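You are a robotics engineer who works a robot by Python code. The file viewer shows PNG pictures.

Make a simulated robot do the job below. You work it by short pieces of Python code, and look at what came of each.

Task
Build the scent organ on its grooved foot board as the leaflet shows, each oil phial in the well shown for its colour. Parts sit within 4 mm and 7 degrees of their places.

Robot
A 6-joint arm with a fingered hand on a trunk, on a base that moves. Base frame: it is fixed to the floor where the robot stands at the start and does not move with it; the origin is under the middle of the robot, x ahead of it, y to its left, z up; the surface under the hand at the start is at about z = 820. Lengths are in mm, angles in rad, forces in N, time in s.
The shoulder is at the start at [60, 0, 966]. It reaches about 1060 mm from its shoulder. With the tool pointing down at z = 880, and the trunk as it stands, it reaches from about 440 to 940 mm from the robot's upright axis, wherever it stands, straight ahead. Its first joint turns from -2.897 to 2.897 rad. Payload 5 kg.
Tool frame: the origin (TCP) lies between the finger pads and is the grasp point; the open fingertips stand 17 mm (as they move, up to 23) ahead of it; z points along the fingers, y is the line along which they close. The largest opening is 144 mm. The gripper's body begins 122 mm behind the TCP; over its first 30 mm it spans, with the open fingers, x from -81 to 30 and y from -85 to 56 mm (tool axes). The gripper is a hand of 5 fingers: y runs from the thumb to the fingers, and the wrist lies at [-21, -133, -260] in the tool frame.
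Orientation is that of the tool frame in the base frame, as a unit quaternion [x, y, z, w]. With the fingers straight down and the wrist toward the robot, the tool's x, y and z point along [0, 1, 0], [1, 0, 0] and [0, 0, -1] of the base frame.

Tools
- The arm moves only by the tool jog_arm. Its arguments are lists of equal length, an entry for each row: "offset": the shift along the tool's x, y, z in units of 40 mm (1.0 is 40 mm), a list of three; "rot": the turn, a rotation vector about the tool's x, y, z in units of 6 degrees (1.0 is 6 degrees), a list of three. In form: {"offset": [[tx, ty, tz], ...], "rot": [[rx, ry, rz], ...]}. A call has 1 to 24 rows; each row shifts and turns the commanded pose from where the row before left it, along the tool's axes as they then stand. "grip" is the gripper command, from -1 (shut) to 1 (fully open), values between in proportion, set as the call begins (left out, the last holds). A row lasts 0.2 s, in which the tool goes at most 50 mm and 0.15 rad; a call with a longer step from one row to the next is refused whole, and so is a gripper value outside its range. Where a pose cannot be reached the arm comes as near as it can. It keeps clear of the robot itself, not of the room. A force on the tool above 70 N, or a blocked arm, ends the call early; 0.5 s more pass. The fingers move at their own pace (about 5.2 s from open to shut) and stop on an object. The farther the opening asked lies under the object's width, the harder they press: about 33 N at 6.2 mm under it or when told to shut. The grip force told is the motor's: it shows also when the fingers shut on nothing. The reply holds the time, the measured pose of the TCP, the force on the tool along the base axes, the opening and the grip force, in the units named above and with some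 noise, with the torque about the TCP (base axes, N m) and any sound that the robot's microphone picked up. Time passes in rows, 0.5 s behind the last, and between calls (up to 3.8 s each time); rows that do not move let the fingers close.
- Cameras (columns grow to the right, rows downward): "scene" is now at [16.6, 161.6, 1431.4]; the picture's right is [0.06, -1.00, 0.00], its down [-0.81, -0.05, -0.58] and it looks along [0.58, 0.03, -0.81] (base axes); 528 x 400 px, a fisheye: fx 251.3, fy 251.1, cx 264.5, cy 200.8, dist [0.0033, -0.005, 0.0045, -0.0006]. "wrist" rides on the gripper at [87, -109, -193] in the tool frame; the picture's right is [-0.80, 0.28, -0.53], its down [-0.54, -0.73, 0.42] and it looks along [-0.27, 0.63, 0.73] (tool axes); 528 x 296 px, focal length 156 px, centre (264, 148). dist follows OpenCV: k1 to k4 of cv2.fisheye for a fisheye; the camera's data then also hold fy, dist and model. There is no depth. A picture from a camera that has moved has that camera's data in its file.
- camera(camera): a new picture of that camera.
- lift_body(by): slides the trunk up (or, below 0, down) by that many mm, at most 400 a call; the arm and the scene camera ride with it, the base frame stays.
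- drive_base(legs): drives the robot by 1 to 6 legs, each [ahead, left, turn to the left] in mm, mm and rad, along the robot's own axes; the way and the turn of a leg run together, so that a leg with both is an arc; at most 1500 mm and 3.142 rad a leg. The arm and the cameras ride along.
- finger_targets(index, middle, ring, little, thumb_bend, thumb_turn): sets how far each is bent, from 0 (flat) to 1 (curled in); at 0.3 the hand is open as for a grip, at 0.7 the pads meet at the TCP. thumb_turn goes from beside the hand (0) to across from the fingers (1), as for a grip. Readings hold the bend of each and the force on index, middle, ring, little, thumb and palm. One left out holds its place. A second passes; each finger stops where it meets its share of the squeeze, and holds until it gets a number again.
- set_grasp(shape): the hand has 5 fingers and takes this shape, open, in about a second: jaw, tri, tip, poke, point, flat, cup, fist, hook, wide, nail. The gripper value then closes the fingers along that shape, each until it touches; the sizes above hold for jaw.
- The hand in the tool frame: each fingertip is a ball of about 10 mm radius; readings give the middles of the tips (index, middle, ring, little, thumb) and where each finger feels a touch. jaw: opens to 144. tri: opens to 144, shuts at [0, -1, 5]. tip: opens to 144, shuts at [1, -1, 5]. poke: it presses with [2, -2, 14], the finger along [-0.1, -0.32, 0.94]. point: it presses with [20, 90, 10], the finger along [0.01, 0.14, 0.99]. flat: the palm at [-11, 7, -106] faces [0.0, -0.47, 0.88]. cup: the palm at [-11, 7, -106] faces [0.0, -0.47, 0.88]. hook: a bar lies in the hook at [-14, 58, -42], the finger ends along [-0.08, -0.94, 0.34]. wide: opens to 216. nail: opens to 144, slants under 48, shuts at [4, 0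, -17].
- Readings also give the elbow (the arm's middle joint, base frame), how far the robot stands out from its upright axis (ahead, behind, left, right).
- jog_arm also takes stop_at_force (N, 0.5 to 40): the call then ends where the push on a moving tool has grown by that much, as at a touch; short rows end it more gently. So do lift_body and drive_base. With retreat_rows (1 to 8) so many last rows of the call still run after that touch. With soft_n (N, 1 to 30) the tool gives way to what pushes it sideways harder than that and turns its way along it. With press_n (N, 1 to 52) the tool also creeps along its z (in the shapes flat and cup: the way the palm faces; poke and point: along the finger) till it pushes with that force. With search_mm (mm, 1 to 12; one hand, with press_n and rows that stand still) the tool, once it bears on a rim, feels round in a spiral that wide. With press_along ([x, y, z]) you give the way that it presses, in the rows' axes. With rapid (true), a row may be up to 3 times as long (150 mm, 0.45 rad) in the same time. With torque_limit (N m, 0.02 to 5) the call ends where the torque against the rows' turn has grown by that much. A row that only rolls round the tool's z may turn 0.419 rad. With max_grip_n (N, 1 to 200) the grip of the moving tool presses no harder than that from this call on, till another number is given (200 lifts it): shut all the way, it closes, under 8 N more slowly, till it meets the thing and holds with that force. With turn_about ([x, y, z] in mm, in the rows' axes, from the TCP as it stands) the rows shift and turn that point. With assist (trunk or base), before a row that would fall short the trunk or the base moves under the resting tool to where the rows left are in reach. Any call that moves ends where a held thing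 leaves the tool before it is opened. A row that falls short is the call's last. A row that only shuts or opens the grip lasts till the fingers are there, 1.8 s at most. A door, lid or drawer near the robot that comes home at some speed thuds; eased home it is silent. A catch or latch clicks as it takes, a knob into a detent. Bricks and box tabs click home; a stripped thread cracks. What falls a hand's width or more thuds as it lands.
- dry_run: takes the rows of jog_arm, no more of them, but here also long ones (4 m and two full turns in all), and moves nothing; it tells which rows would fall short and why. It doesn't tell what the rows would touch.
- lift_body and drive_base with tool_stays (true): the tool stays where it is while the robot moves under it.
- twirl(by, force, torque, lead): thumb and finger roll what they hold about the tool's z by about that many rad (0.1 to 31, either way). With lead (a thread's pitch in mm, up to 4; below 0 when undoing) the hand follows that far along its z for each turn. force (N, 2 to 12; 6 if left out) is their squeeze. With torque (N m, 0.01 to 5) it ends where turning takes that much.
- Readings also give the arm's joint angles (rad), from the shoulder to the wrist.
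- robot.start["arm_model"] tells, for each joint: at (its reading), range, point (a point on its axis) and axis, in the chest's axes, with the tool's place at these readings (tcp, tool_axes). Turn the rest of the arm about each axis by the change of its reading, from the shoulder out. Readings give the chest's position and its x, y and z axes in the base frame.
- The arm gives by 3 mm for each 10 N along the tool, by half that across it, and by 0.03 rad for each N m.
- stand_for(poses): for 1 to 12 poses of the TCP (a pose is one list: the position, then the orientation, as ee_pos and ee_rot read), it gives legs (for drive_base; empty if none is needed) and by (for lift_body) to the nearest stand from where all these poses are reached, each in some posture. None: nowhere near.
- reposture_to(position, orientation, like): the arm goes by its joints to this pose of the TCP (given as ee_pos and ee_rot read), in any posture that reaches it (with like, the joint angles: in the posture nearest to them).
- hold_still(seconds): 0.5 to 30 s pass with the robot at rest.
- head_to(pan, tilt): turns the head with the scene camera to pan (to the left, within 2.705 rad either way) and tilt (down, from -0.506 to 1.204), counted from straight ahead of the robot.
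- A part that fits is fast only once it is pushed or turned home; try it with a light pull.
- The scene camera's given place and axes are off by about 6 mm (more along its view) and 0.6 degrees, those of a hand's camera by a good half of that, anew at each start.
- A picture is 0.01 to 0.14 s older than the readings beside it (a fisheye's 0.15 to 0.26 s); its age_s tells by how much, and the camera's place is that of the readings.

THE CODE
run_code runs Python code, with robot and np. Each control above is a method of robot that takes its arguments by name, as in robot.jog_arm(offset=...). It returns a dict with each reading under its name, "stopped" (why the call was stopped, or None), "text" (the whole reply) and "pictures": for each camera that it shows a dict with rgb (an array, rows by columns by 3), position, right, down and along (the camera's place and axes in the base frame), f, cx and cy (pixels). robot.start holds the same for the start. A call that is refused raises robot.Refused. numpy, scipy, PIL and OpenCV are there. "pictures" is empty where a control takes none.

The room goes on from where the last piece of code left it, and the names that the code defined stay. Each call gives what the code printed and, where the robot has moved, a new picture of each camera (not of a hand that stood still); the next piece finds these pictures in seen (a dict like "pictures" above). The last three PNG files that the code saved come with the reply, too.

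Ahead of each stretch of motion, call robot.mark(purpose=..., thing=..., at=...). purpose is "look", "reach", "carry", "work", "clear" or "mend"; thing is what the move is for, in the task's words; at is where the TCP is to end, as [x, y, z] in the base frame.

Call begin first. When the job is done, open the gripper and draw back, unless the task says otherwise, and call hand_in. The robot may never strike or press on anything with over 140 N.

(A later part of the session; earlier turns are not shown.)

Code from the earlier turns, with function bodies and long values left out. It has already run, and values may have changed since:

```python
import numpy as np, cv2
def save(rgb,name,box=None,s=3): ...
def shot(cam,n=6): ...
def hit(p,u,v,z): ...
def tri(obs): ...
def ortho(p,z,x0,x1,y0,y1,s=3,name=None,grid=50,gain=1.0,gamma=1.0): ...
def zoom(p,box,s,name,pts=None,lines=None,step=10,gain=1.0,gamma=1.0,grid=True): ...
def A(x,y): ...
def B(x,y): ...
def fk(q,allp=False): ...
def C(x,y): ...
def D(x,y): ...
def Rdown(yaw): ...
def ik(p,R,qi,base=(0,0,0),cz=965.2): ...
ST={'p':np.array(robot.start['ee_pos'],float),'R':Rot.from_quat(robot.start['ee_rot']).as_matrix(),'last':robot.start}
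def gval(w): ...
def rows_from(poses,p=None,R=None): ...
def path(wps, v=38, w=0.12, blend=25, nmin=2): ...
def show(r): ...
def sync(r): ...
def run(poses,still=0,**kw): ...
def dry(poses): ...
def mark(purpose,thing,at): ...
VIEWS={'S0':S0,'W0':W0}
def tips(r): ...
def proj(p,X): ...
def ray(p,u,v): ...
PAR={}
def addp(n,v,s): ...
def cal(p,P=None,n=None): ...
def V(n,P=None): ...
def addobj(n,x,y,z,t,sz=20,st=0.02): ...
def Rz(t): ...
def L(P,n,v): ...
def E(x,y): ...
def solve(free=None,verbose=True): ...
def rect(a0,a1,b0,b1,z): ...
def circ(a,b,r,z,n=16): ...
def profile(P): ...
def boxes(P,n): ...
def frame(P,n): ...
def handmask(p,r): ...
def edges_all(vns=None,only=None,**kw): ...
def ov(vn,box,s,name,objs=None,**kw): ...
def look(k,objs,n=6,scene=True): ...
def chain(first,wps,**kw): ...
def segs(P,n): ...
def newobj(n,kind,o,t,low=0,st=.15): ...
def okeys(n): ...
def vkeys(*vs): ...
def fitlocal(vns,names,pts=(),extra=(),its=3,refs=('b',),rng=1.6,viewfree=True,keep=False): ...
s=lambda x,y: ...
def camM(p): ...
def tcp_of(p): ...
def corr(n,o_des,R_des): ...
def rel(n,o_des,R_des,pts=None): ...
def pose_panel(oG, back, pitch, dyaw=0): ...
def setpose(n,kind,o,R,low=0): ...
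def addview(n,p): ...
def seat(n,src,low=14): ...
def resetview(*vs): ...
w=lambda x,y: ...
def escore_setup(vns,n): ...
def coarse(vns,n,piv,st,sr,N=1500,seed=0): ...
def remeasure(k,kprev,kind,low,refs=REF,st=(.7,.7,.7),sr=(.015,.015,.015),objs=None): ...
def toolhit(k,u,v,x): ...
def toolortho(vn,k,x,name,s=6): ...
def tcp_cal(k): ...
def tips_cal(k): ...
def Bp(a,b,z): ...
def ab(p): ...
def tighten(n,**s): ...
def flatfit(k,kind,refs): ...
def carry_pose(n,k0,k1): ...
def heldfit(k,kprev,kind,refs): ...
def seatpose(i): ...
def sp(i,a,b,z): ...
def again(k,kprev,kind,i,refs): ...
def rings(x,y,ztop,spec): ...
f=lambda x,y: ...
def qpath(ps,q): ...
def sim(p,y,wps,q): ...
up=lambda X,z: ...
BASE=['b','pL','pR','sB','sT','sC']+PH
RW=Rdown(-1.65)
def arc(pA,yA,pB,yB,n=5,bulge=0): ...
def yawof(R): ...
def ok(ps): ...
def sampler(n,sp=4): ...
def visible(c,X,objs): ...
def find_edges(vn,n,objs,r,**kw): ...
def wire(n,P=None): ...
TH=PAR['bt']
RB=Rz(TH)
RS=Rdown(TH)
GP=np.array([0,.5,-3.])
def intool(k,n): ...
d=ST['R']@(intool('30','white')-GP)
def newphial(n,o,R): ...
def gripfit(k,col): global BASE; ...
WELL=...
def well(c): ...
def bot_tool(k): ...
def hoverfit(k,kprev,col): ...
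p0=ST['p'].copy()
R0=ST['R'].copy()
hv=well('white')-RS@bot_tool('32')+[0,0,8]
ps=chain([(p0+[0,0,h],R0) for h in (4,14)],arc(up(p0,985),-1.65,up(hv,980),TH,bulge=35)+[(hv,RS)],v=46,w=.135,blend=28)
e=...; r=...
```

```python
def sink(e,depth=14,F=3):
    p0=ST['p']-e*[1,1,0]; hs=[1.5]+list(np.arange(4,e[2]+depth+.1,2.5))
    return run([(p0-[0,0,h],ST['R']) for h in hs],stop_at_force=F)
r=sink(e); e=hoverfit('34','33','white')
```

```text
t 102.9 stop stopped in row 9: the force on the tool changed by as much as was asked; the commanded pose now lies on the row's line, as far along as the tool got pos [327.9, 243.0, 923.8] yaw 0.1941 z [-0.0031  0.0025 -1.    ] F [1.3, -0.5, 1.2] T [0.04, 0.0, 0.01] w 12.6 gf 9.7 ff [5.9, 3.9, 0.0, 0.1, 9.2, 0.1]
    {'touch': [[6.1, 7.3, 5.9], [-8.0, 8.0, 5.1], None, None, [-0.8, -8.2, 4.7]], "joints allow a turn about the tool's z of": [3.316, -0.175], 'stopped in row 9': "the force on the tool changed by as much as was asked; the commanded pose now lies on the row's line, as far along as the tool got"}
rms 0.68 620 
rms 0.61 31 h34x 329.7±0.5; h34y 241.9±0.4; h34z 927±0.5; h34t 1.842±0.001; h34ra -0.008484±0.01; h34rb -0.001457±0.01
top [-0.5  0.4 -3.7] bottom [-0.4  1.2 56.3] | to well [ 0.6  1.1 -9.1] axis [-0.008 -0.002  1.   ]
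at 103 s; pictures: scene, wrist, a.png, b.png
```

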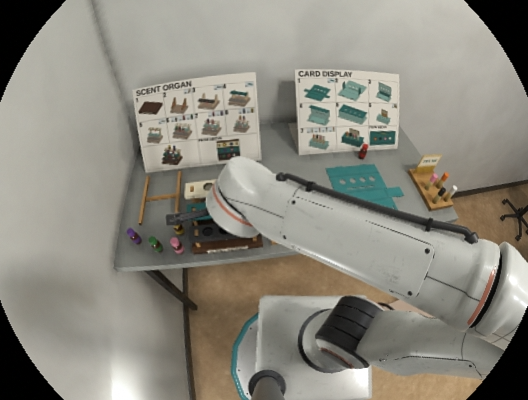

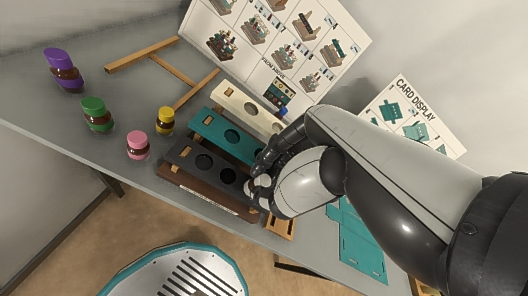

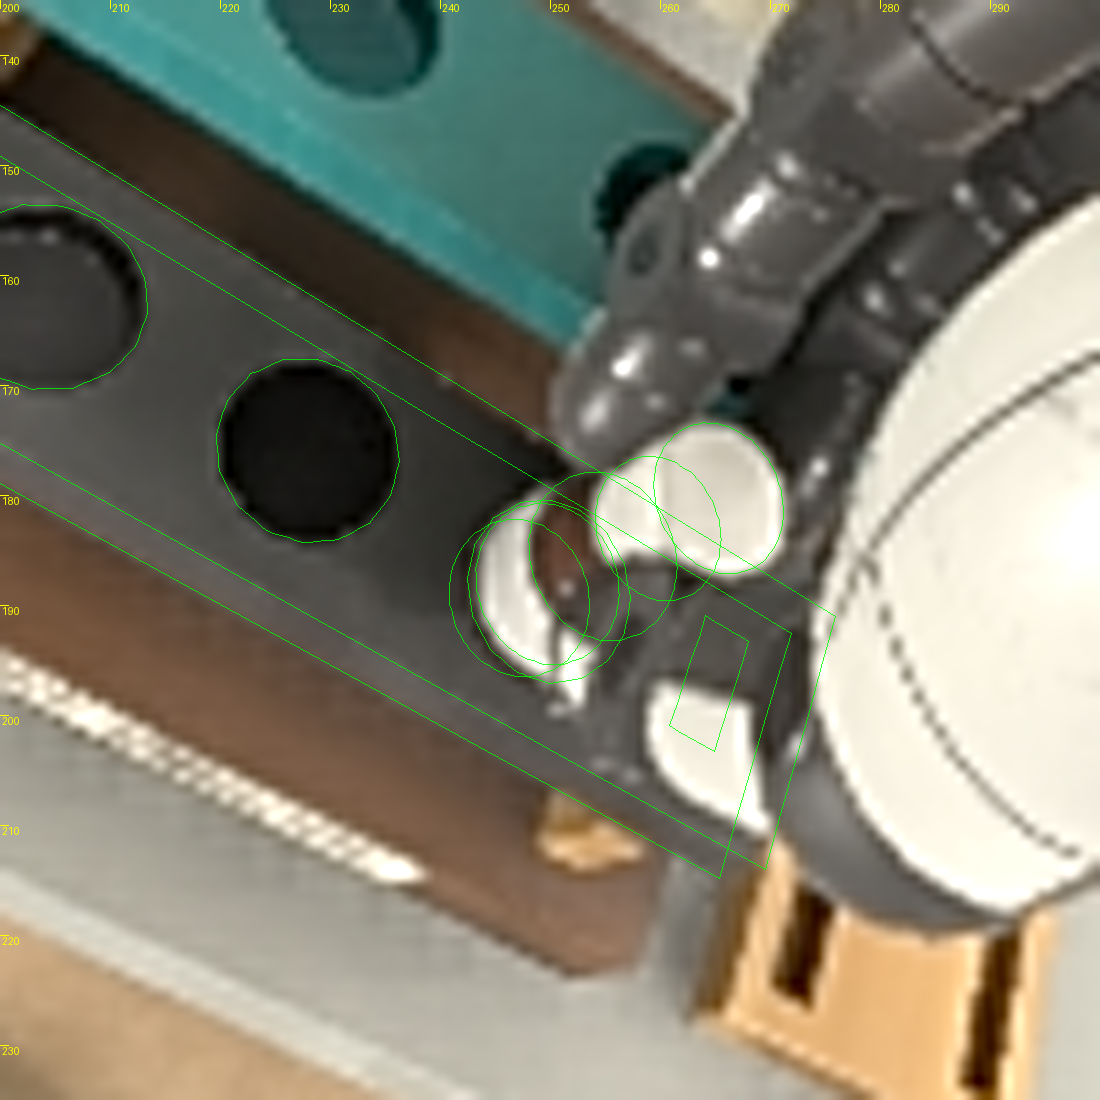

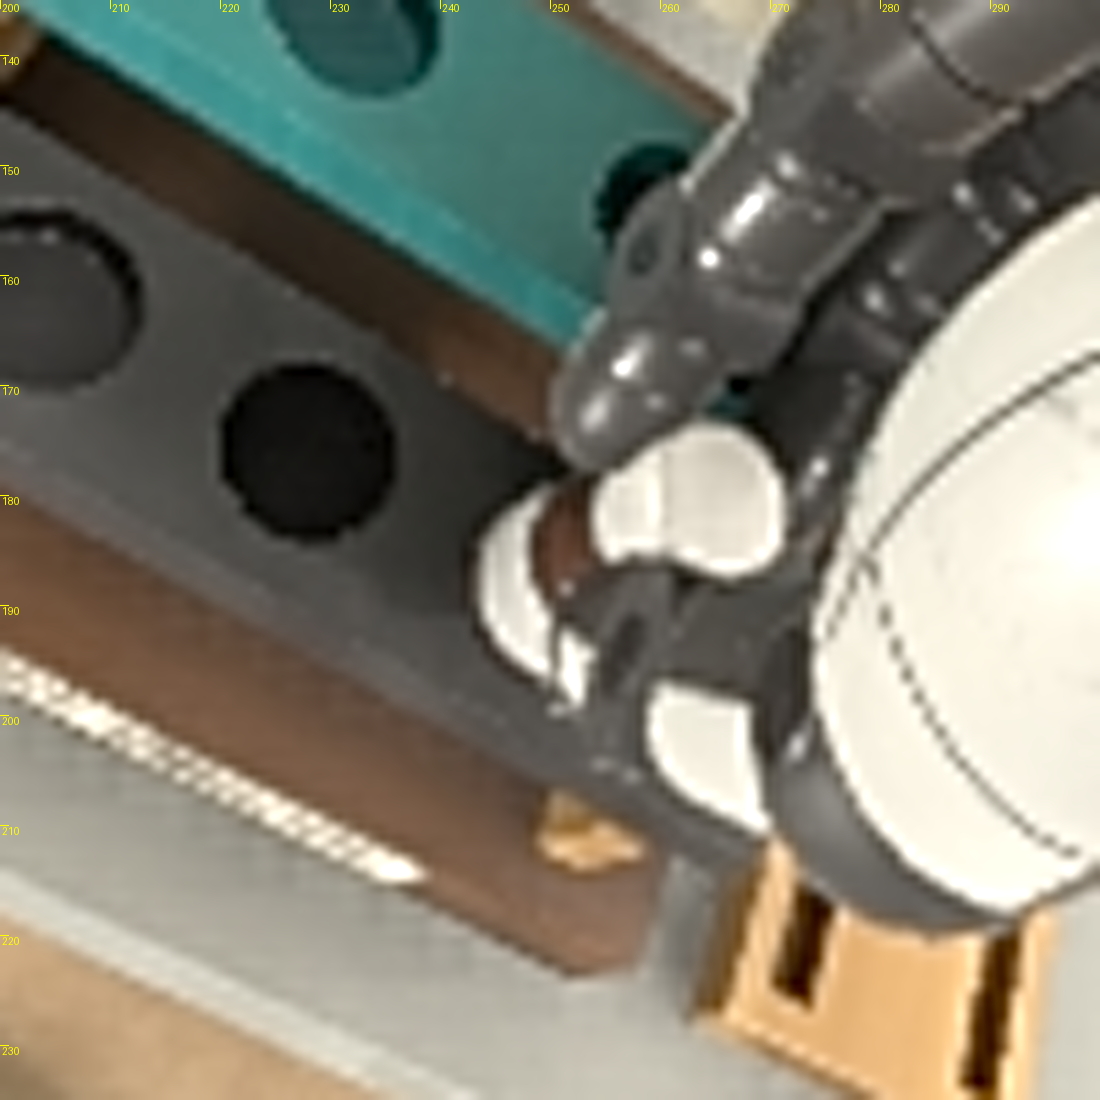

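```python
def placed(col):
    n='z'+col; setpose(n,'phial',well(col)+[0,0,51],np.eye(3)); tighten(n,t=.001,z=.7,x=1.5,y=1.5,ra=.02,rb=.02); BASE.append(n)
def leave_and_reach(prev,col,k,yaw,zt=975,bulge=0,zh=907,usearc=True,w=32):
    p0=ST['p'].copy(); R0=ST['R'].copy(); X=frame(PAR,col)[0]; Rg=Rdown(yaw); g=X-Rg@GP
    mid=arc(up(p0,zt),yawof(R0),up(g,zt-8),yaw,bulge=bulge) if usearc else [(up(p0,zt),R0),(up(g,zt-3),Rg)]
    ps=chain([(p0+[0,0,h],R0) for h in (6,18)],mid+[(up(g,zh),Rg)],v=44,w=.135,blend=24)
    print(len(ps),[tuple(ab(p).round().tolist()) for p,_ in ps])
    assert len(ps)<=23 and ok(ps+[(g,Rg)])
    mark('clear',prev+' oil phial',up(p0,zt)); run([],still=1,grip=gval(w)); placed(prev)
    mark('reach',col+' oil phial',g); r=run(ps,still=1); print(r['fingertips'])
    look(k,BASE)
    return r
def aim(k,col,refs=()):
    if refs: fitlocal(['W'+k],[],refs=refs,its=3,rng=2.2)
    fitlocal(['W'+k],[col],refs=(),viewfree=False,rng=3,its=3); print(intool(k,col))
    ov('W'+k,(160,80,380,270),6,'a.png',objs=[col]+list(refs),pts=tips_cal(k),gain=1.2)
r=leave_and_reach('white','red','35',-.45,usearc=False)
aim('35','red'); save(VIEWS['S35']['rgb'],'b.png',(160,150,300,270),8)
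```

```text
18 [(-52.0, -41.0, 930.0), (-52.0, -41.0, 942.0), (-52.0, -41.0, 959.0), (-43.0, -58.0, 975.0), (-21.0, -96.0, 975.0), (0.0, -134.0, 974.0), (22.0, -172.0, 974.0), (43.0, -210.0, 974.0), (65.0, -248.0, 974.0), (86.0, -287.0, 973.0), (108.0, -325.0, 973.0), (129.0, -363.0, 973.0), (151.0, -401.0, 973.0), (172.0, -439.0, 972.0), (194.0, -477.0, 972.0), (205.0, -497.0, 951.0), (205.0, -497.0, 922.0), (205.0, -497.0, 907.0)]
t 104.8 stop None pos [327.8, 243.1, 923.4] yaw 0.1941 z [-5.6e-03 -5.0e-04 -1.0e+00] F [-0.5, -0.1, 0.4] T [0.0, -0.04, 0.01] w 31.3 gf 0.1 ff [0.0, 0.1, 0.1, 0.1, 0.1, 0.0]
    {'mean force': [-0.12, -0.05, 0.24], "joints allow a turn about the tool's z of": [3.316, -0.175]}
t 106.3 stop None pos [357.0, 204.6, 975.4] yaw 0.1401 z [-0.0034  0.0083 -1.    ] F [-0.6, -0.6, 0.8] T [0.0, -0.02, 0.01] w 31.3 gf 0.0 ff [0.1, 0.0, 0.1, 0.0, 0.0, 0.0]
    {'out of reach, approached as far as the arm can': "row 5 (row 5: the arm would meet the robot's body; short by 18.0 mm and 0.017 rad)", "joints allow a turn about the tool's z of": [3.491, 0.0]}
[[12.4, 25.6, 4.8], [-11.8, 25.3, 5.8], [-35.6, -10.1, -77.1], [-52.0, -11.2, -87.8], [-0.1, -27.7, 4.6]]
Traceback (most recent call last):
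  File "code55", line 16, in aim
    fitlocal(['W'+k],[col],refs=(),viewfree=False,rng=3,its=3); print(intool(k,col))
    ~~~~~~~~^^^^^^^^^^^^^^^^^^^^^^^^^^^^^^^^^^^^^^^^^^^^^^^^^^
  File "code14", line 21, in fitlocal
    solve(keys+list(extra)+(vkeys(*vns) if viewfree else []),verbose=it==its-1)
    ~~~~~^^^^^^^^^^^^^^^^^^^^^^^^^^^^^^^^^^^^^^^^^^^^^^^^^^^^^^^^^^^^^^^^^^^^^^
  File "code9", line 85, in solve
    r=least_squares(res,[PAR[k] for k in keys],x_scale=[PRI[k][1] for k in keys],max_nfev=15)
  File "code9", line 83, in res
    out=np.concatenate(out); out=np.sign(out)*np.sqrt(2*2.25*(np.sqrt(1+out**2/2.25)-1))
ValueError: need at least one array to concatenate
at 106 s; pictures: scene, wrist
```

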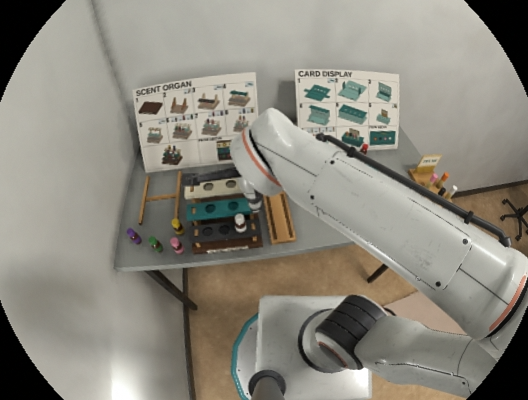

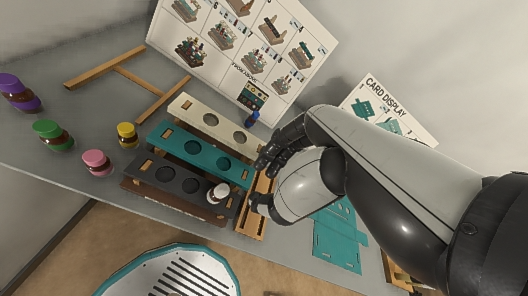

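```python
sync(r)
_run0=run
def run(poses,still=0,**kw):
    r=_run0(poses,still,**kw)
    if any('out of reach' in k for k in r): sync(r); raise RuntimeError('row fell short')
    return r
yaw=-.45; Rg=Rdown(yaw); g=frame(PAR,'red')[0]-Rg@GP
ps=path([(Bp(90,-170,975),Rdown(.05)),(up(g,965),Rg),(up(g,907),Rg)],v=44,w=.135,blend=40)
print(len(ps),[tuple(ab(p).round().tolist()) for p,_ in ps]); d=dry(ps)
exp=ps[-1][0]+Rg@np.array(r['fingertips'][4]); got=np.array(d['fingertips at the last pose, as now bent (base frame)'][4]); print(exp,got)
if 'every row' in d['text'] and np.linalg.norm(exp-got)<8:
    r=run(ps,still=1); look('35',BASE); aim('35','red'); save(VIEWS['S35']['rgb'],'b.png',(160,150,300,270),8)
```

```text
15 [(-17.0, -94.0, 975.0), (10.0, -113.0, 975.0), (44.0, -138.0, 975.0), (76.0, -163.0, 975.0), (99.0, -196.0, 974.0), (113.0, -236.0, 973.0), (127.0, -275.0, 972.0), (141.0, -314.0, 971.0), (155.0, -354.0, 969.0), (168.0, -394.0, 968.0), (182.0, -433.0, 967.0), (196.0, -472.0, 966.0), (204.0, -495.0, 948.0), (205.0, -497.0, 921.0), (205.0, -497.0, 907.0)]
15 every row is in reach
fingertips at the last pose, as now bent (base frame): [[695.0, -153.0, 903.0], [685.0, -175.0, 903.0], [642.0, -180.0, 987.0], [634.0, -194.0, 997.0], [642.0, -141.0, 905.0]]
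[ 641.25489227 -144.00864204  902.4       ] [ 642. -141.  905.]
t 110.2 stop None pos [666.4, -153.0, 907.5] yaw -0.4491 z [-0.0013 -0.0055 -1.    ] F [-0.4, 0.4, 0.3] T [-0.01, 0.0, 0.01] w 31.3 gf 0.0 ff [0.1, 0.0, 0.0, 0.0, 0.0, 0.0]
    {"joints allow a turn about the tool's z of": [2.094, 0.0]}
rms 1.09 44 redx 669.9±0.2; redy -154.4±0.3
[ 2.68511652  3.91220461 29.23519269]
at 110 s; pictures: scene, wrist, a.png, b.png
```

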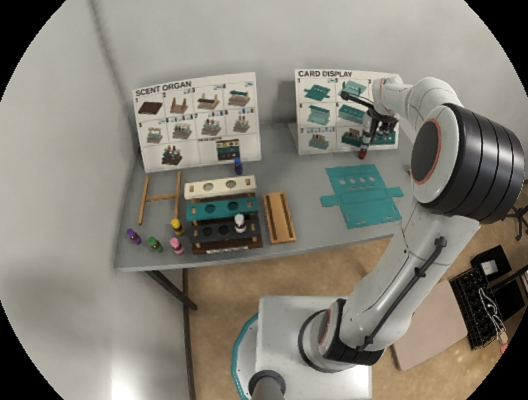

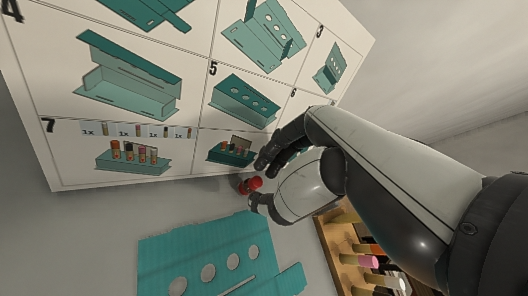

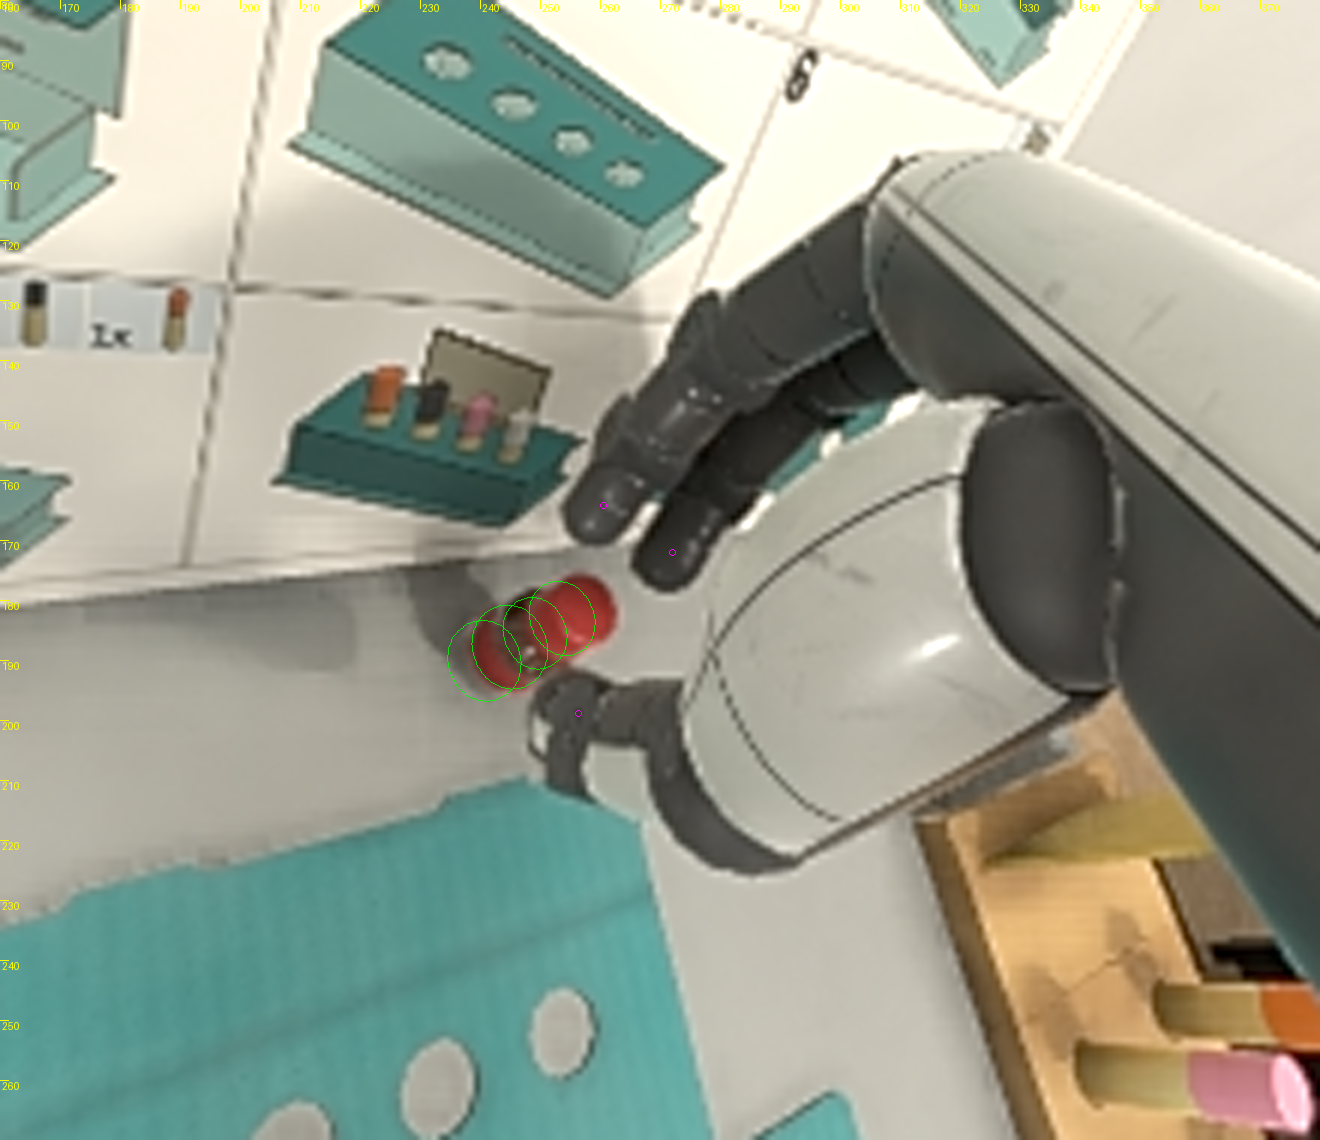

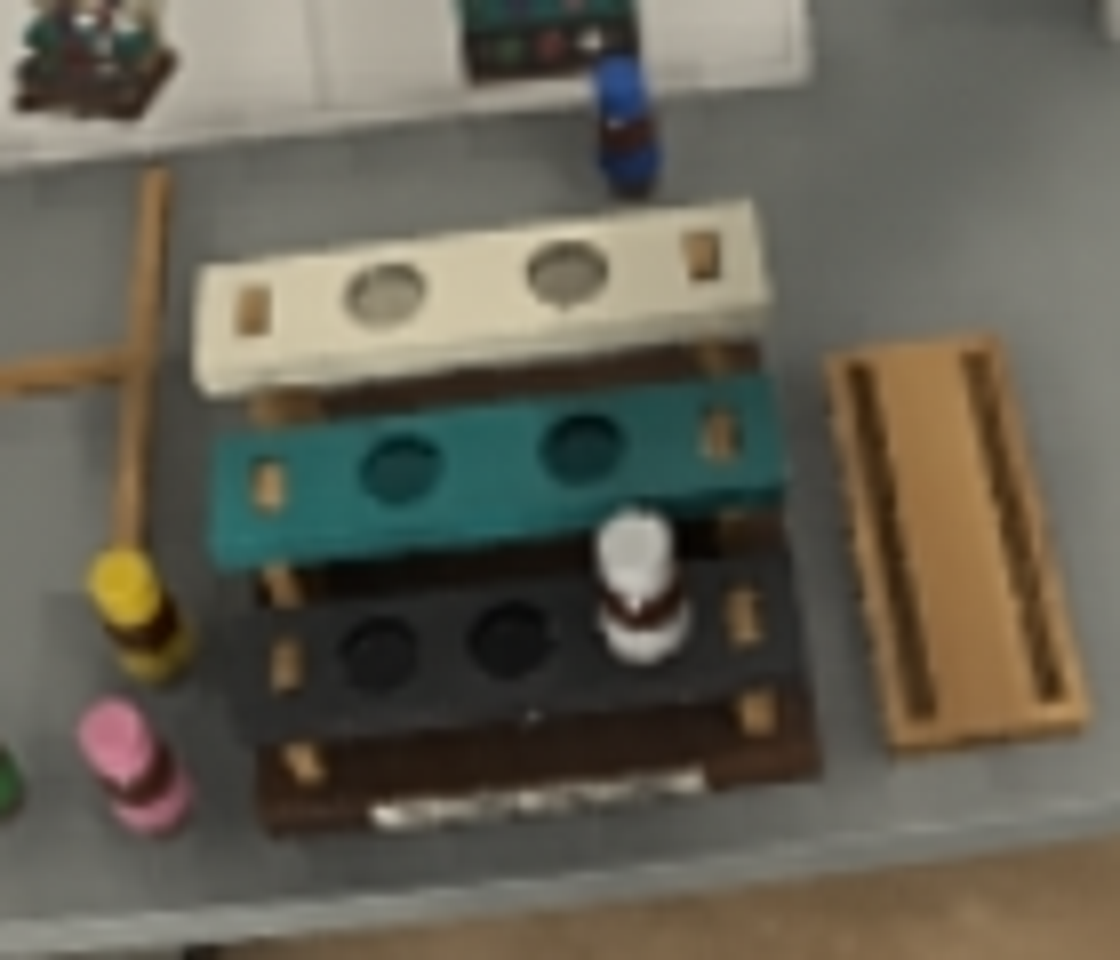

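```python
fitlocal(['W35'],['red'],pts=[('W35','red',[0,0,0],256.9,180.9)],refs=(),viewfree=False); print(intool('35','red'))
def descend(k,col):
    d=ST['R']@(intool(k,col)-GP); p0=ST['p'].copy(); R=ST['R'].copy()
    r=run(path([(p0+d*[1,1,.28],R),(p0+d,R)],v=8,blend=4),stop_at_force=3); k2=str(int(k)+1)
    look(k2,BASE,scene=False); fitlocal(['W'+k2],[],refs=[x for x in BASE if x not in('pL','pR')],its=3,rng=2); print(intool(k2,col))
    zoom(V('W'+k2),(215,125,315,225),10,'a.png',lines=wire(col),pts=tips_cal(k2),grid=False,gain=1.3)
    return r
GP=np.array([-.3,0,-3.2])
zoom(V('W35'),(215,135,295,215),10,'b.png',lines=wire('red'),grid=False,gain=1.3)
if np.abs(intool('35','red')[:2]).max()<8: r=descend('35','red')
```

```text
rms 0.04 4 redx 673.8±1; redy -160.6±2
rms 0.52 55 redx 673±0.2; redy -161.9±0.2
[-2.78939042  9.92553671 29.26307342]
at 110 s; pictures: b.png
```

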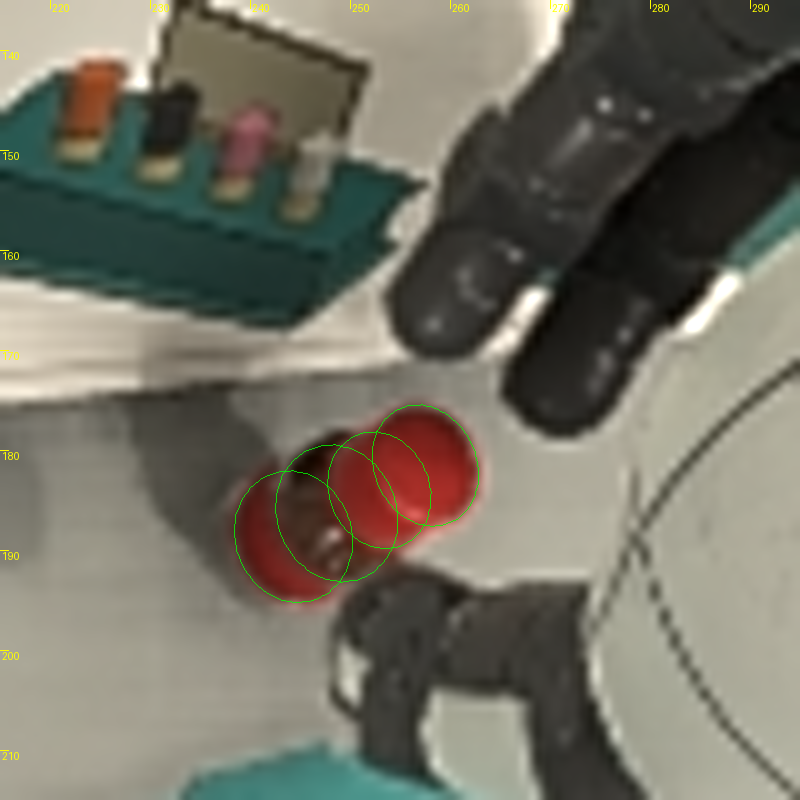

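```python
mark('reach','red oil phial',frame(PAR,'red')[0]-[0,0,3])
r=descend('35','red')
```

```text
t 112.2 stop None pos [674.9, -160.0, 876.5] yaw -0.4491 z [-6.0e-04 -2.8e-03 -1.0e+00] F [0.2, 0.0, -0.4] T [0.02, 0.02, 0.01] w 31.3 gf 0.0 ff [0.0, 0.1, 0.0, 0.0, 0.0, 0.0]
    {"joints allow a turn about the tool's z of": [2.269, 0.0]}
rms 0.63 46 
[-0.4286263  -0.1193726  -3.15016063]
at 112 s; pictures: scene, wrist, a.png
```

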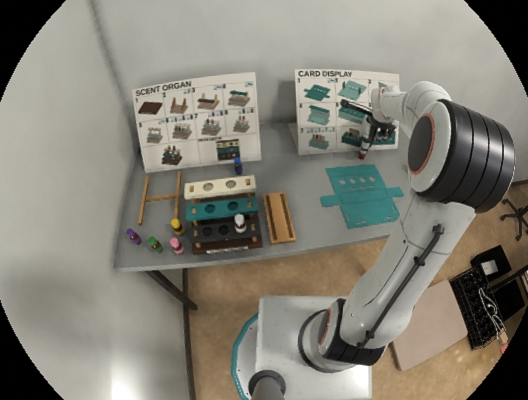

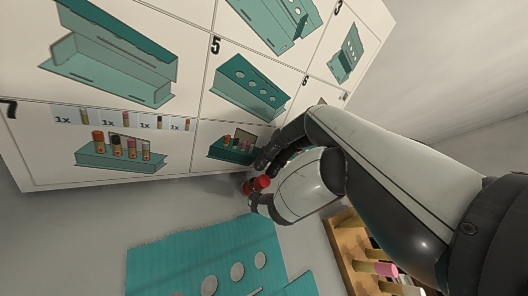

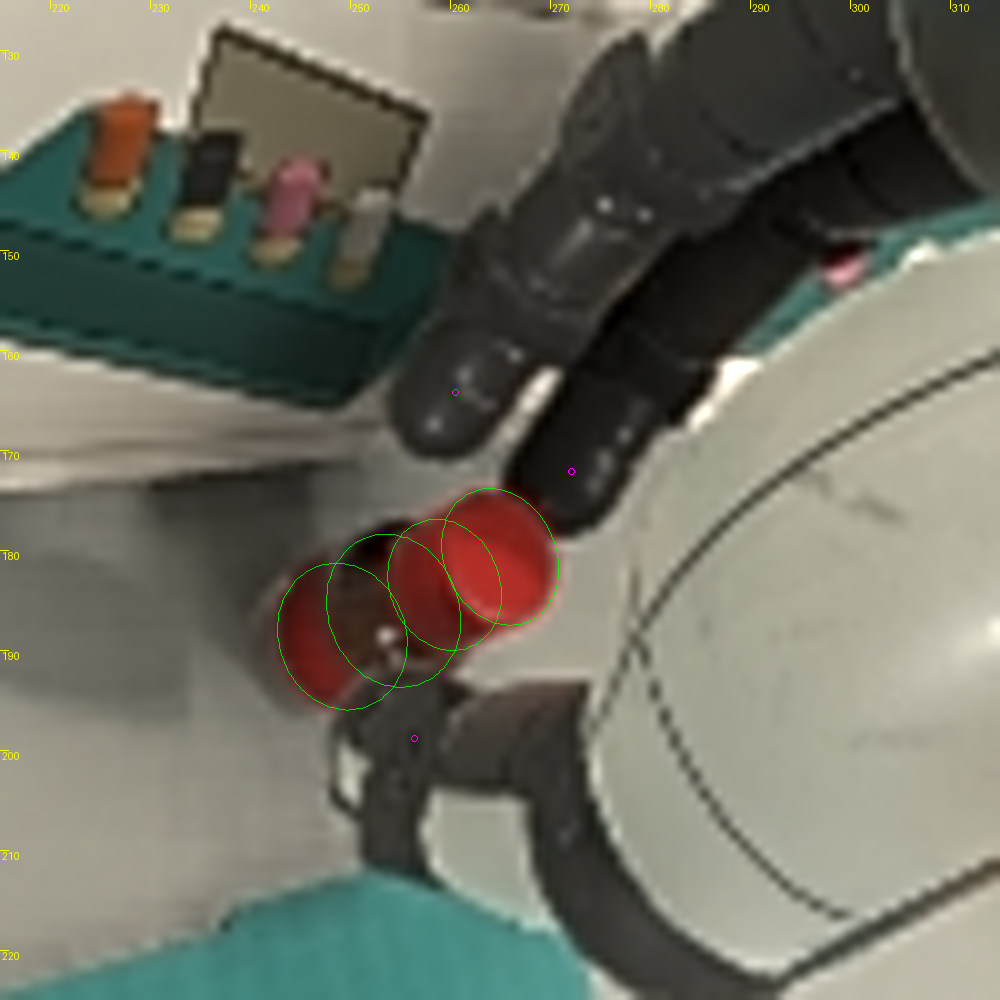

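```python
def grab(k,col):
    d=intool(k,col)-GP; d=d*(np.abs(d)>.8)
    r=run([(ST['p']+ST['R']@d,ST['R'])] if d.any() else [],still=4 if d.any() else 2,grip=-1,max_grip_n=10); print(r['fingertips'])
    gripfit(str(int(k)+1),col); ff=r['finger forces']; assert min(ff[0],ff[1],ff[4])>1.2 and r['width']>7
def carry(k,col,zt,bulge=0,dy=0,yaw=None,usearc=True):
    yaw=TH if yaw is None else yaw; Rg=Rdown(yaw); p0=ST['p'].copy(); R0=ST['R'].copy(); hv=well(col)-Rg@[-.5,0,bot_tool(k)[2]]+[0,0,8]
    if usearc:
        mid=arc(up(p0,zt[0]),yawof(R0),up(hv,zt[1]),yaw,bulge=bulge); mid=[(p,Rz(dy*4*t*(1-t))@R) for (p,R),t in zip(mid,np.linspace(0,1,len(mid)))]
    else: mid=[(up(p0,zt[0]),R0),(up(hv,zt[1]),Rg)]
    ps=chain([(p0+[0,0,h],R0) for h in (4,14)],mid+[(hv,Rg)],v=42,w=.13,blend=22)
    print(len(ps),[tuple(ab(p).round().tolist()) for p,_ in ps])
    assert len(ps)<=23 and ok(ps+[(hv-[0,0,20],Rg)])
    mark('carry',col+' oil phial',hv-[0,0,17]); r=run(ps,still=1); print(r['fingertips'])
    return hoverfit(str(int(k)+1),k,col)
grab('36','red')
e=carry('37','red',(950,1015),dy=-.2,bulge=10)
```

```text
t 114.1 stop None pos [675.0, -159.0, 877.4] yaw -0.4491 z [-6.0e-04 -2.8e-03 -1.0e+00] F [-1.3, 0.4, 0.5] T [0.01, -0.03, -0.01] w 10.0 gf 7.0 ff [2.5, 4.0, 0.1, 0.0, 6.5, 0.0]
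    {'mean force': [-0.05, -0.02, 0.38], 'touch': [[6.2, 7.9, 5.9], [-6.9, 8.1, 5.9], None, None, [-0.2, -9.6, 4.9]], "joints allow a turn about the tool's z of": [2.269, 0.0]}
[[11.7, 13.2, 5.5], [-13.3, 13.6, 6.2], [-35.2, -9.3, -88.4], [-51.9, -8.5, -96.5], [0.2, -19.1, 4.2]]
rms 0.6 32 h37x 673.4±0.4; h37y -163.3±0.5; h37z 879.4±0.5; h37t 6.368e-08±0.001; h37ra 0.002668±0.01; h37rb 0.01878±0.02
top [-1.1  0.1 -2.1] bottom [-1.  -1.  57.9]
22 [(211.0, -505.0, 878.0), (211.0, -505.0, 888.0), (211.0, -505.0, 905.0), (211.0, -504.0, 937.0), (212.0, -475.0, 953.0), (213.0, -434.0, 957.0), (214.0, -393.0, 960.0), (212.0, -352.0, 964.0), (202.0, -312.0, 968.0), (192.0, -272.0, 972.0), (181.0, -233.0, 976.0), (162.0, -197.0, 981.0), (142.0, -161.0, 985.0), (120.0, -126.0, 990.0), (91.0, -97.0, 994.0), (62.0, -68.0, 999.0), (30.0, -42.0, 1004.0), (-6.0, -23.0, 1009.0), (-41.0, -4.0, 1012.0), (-51.0, 1.0, 983.0), (-51.0, 1.0, 956.0), (-51.0, 1.0, 942.0)]
t 119.1 stop stopped in row 23: the held thing left the tool; the commanded pose is now the measured one pos [321.0, 288.9, 937.9] yaw 0.1841 z [ 0.0018 -0.0041 -1.    ] F [0.0, 0.9, 0.1] T [-0.04, 0.03, -0.02] w 0.0 gf 0.1 ff [0.1, 0.0, 0.0, 0.0, 0.0, 0.0]
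    {"joints allow a turn about the tool's z of": [3.316, -0.524], 'stopped in row 23': 'the held thing left the tool; the commanded pose is now the measured one'}
[[11.8, 8.2, 5.7], [-13.0, 7.8, 4.9], [-35.3, -11.2, -81.5], [-52.1, -10.4, -91.3], [0.4, -12.0, 4.2]]
rms 0.78 517 
rms 0.74 13 h38x 320.9±1; h38y 285.5±1; h38z 939.8±0.5; h38t 0.6361±0.001; h38ra 0.03165±0.03; h38rb 0.06185±0.03
top [-2.8 -0.7 -2.1] bottom [-2.4 -4.9 57.7] | to well [-4.6  1.6  3.8] axis [ 0.069 -0.002  0.998]
at 119 s; pictures: scene, wrist, c.png, a.png, b.png
```

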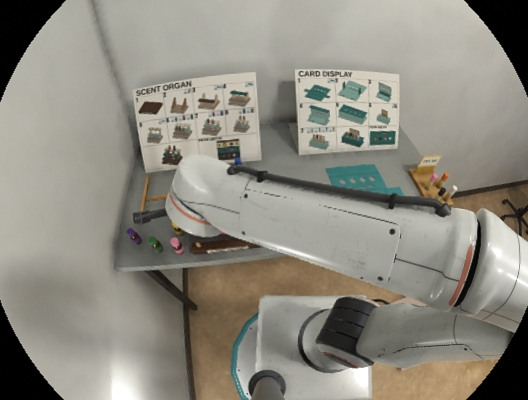

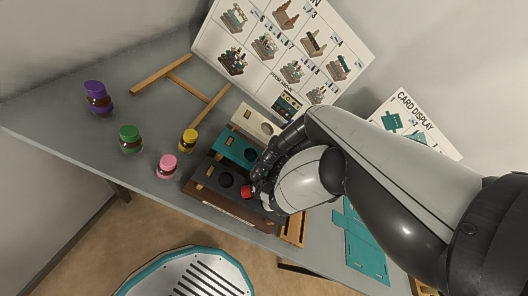

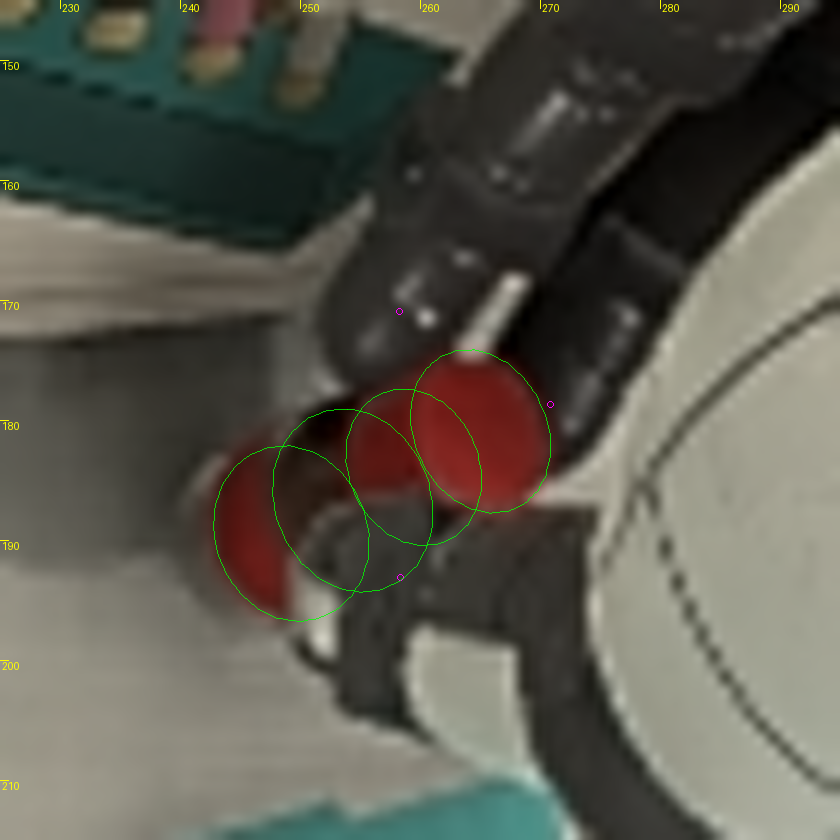

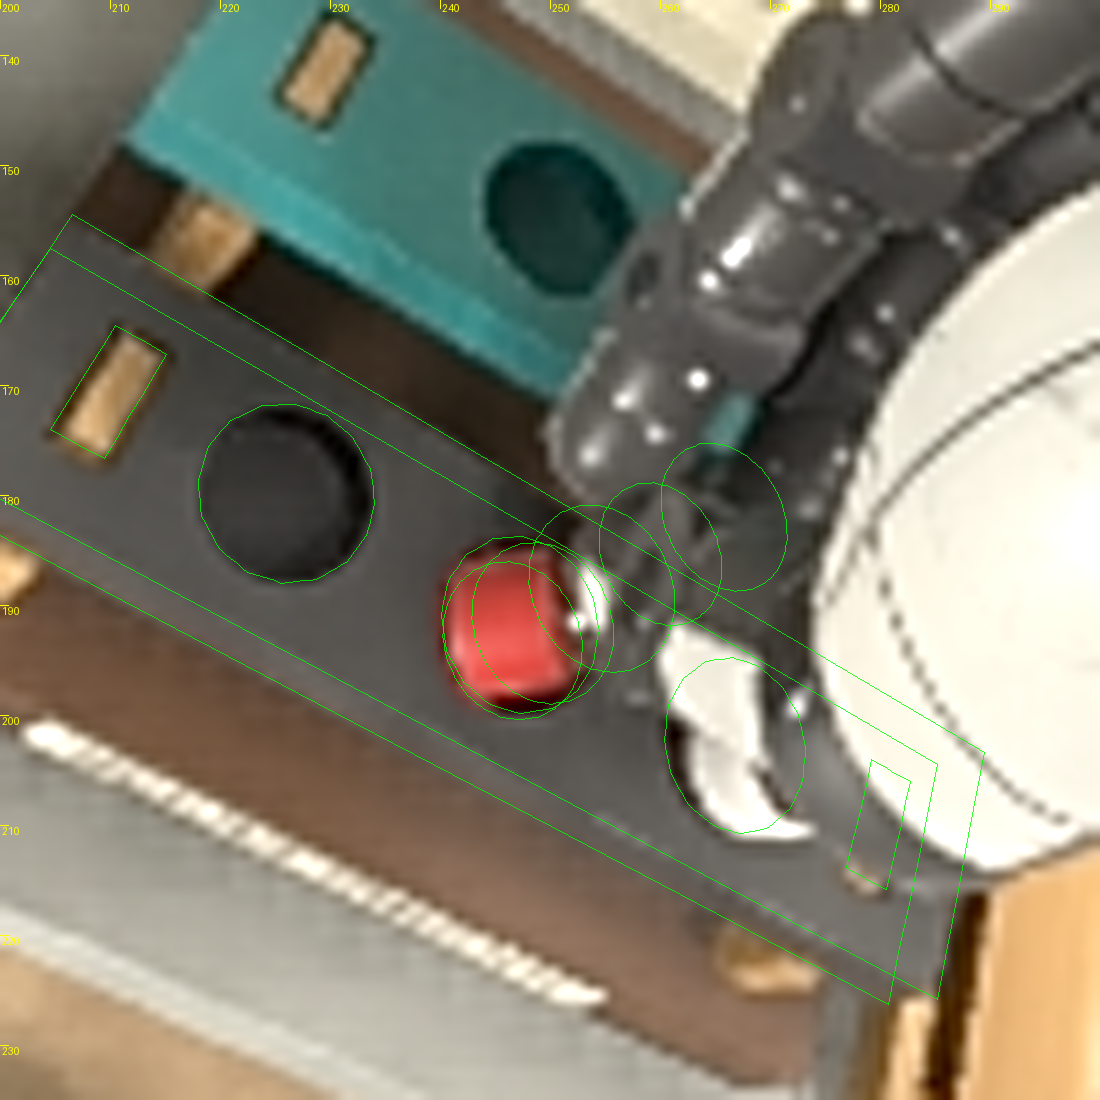

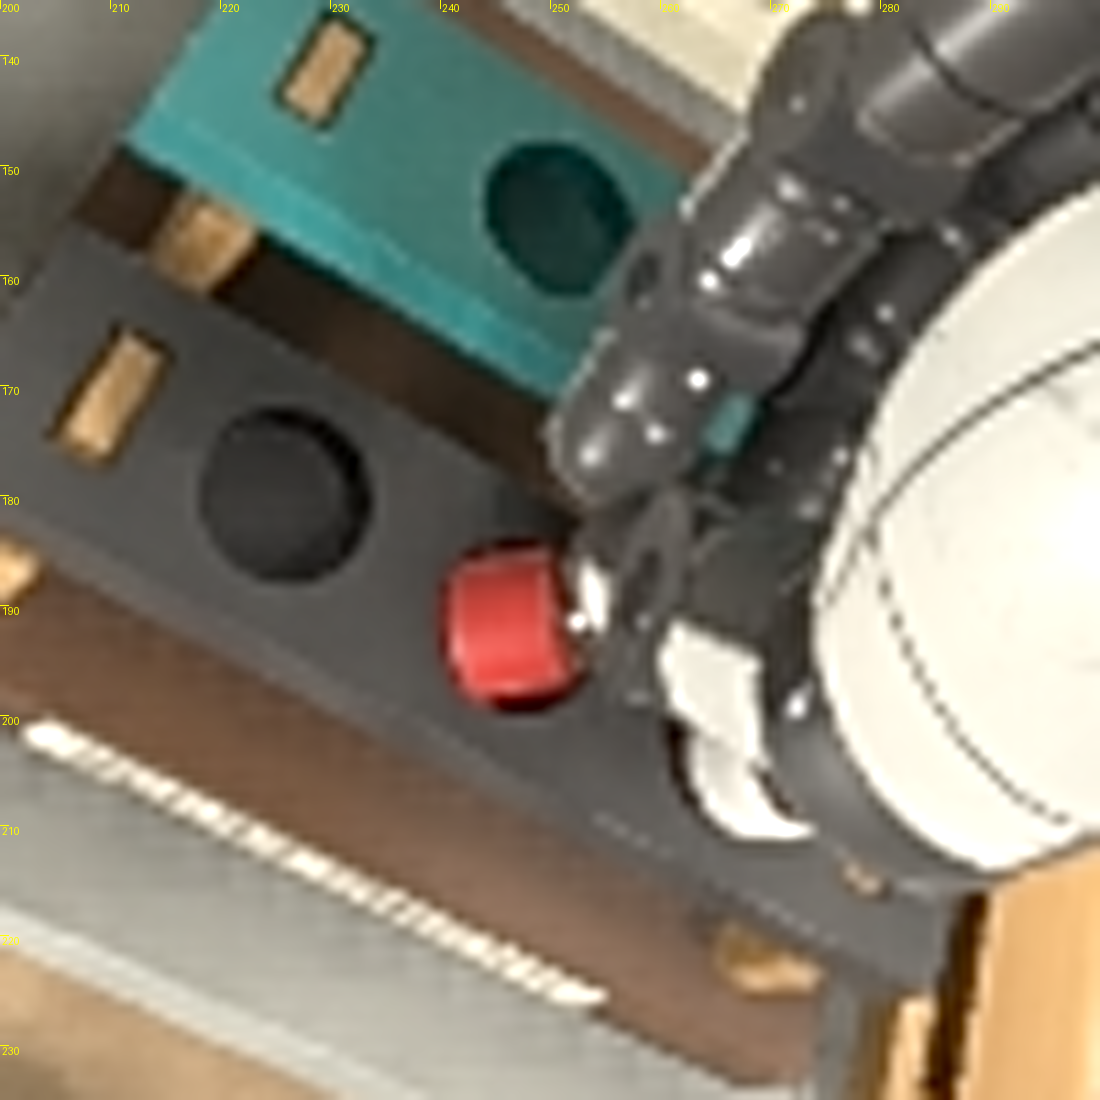

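```python
print(ST['last']['text'])
r=robot.hold_still(seconds=0.5); ST['last']=r; show(r)
look('39',BASE,n=10)
fitlocal(['W39'],[],refs=[x for x in BASE if x not in('pL','pR','zwhite')],its=3,rng=2.2)
print([round(float(PAR[k])*(1 if '_t' in k else 1000),1) for k in vkeys('W39')], ab(tcp_cal('39')[0]))
zoom(V('W39'),(225,165,295,225),18,'a.png',lines=wire('zwhite')+wire('sB'),grid=False,gain=1.6,gamma=.7); zoom(V('W39'),(225,165,295,225),18,'b.png',grid=False,gain=1.6,gamma=.7); save(VIEWS['S39']['rgb'],'c.png',(110,140,300,270),6)
```

```text
clock: 119.1
ee_pos: [321.0, 288.9, 937.9]
ee_rot: [0.639, 0.769, -0.001, 0.002]
force: [0.0, 0.9, 0.1]
wrist_torque: [-0.04, 0.03, -0.02]
width: 0.0
grip_force: 0.1
shape: tri
bend: [0.7, 0.7, 0.97, 0.98, 0.69, 1.0]
finger forces: [0.1, 0.0, 0.0, 0.0, 0.0, 0.0]
fingertips: [[11.8, 8.2, 5.7], [-13.0, 7.8, 4.9], [-35.3, -11.2, -81.5], [-52.1, -10.4, -91.3], [0.4, -12.0, 4.2]]
joint angles: [-1.073, -0.459, 0.0, 2.372, -0.927, 1.049, 0.932]
elbow: [3.4, -108.4, 1298.2]
joints allow a turn about the tool's z of: [3.316, -0.524]
trunk travel left (down, up): [-375.0, 215.0]
robot x, y, heading: [1.2, 3.6, 0.0]
stands out: [390.0, 319.0, 371.0, 319.0]
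chest position: [-0.3, 0.1, 965.6]
chest axes: [[1.0, 0.0, 0.0001], [0.0, 1.0, -0.0008], [-0.0001, 0.0008, 1.0]]
head pan, tilt: [0.056, 0.946]
stopped in row 23: the held thing left the tool; the commanded pose is now the measured one
t 119.6 stop None pos [321.0, 289.0, 938.1] yaw 0.1841 z [ 0.0018 -0.0041 -1.    ] F [-0.4, 0.6, 0.4] T [0.0, -0.03, 0.04] w 0.0 gf 3.1 ff [0.0, 0.1, 0.0, 0.0, 0.1, 0.1]
    {'mean force': [-0.19, -0.21, -0.35]}
rms 0.71 522 
[-0.7, -0.7, 0.7, 2.6, -0.6, -1.7] [-50.5   4.8 938.1]
at 120 s; pictures: scene, wrist, a.png, b.png, c.png
```

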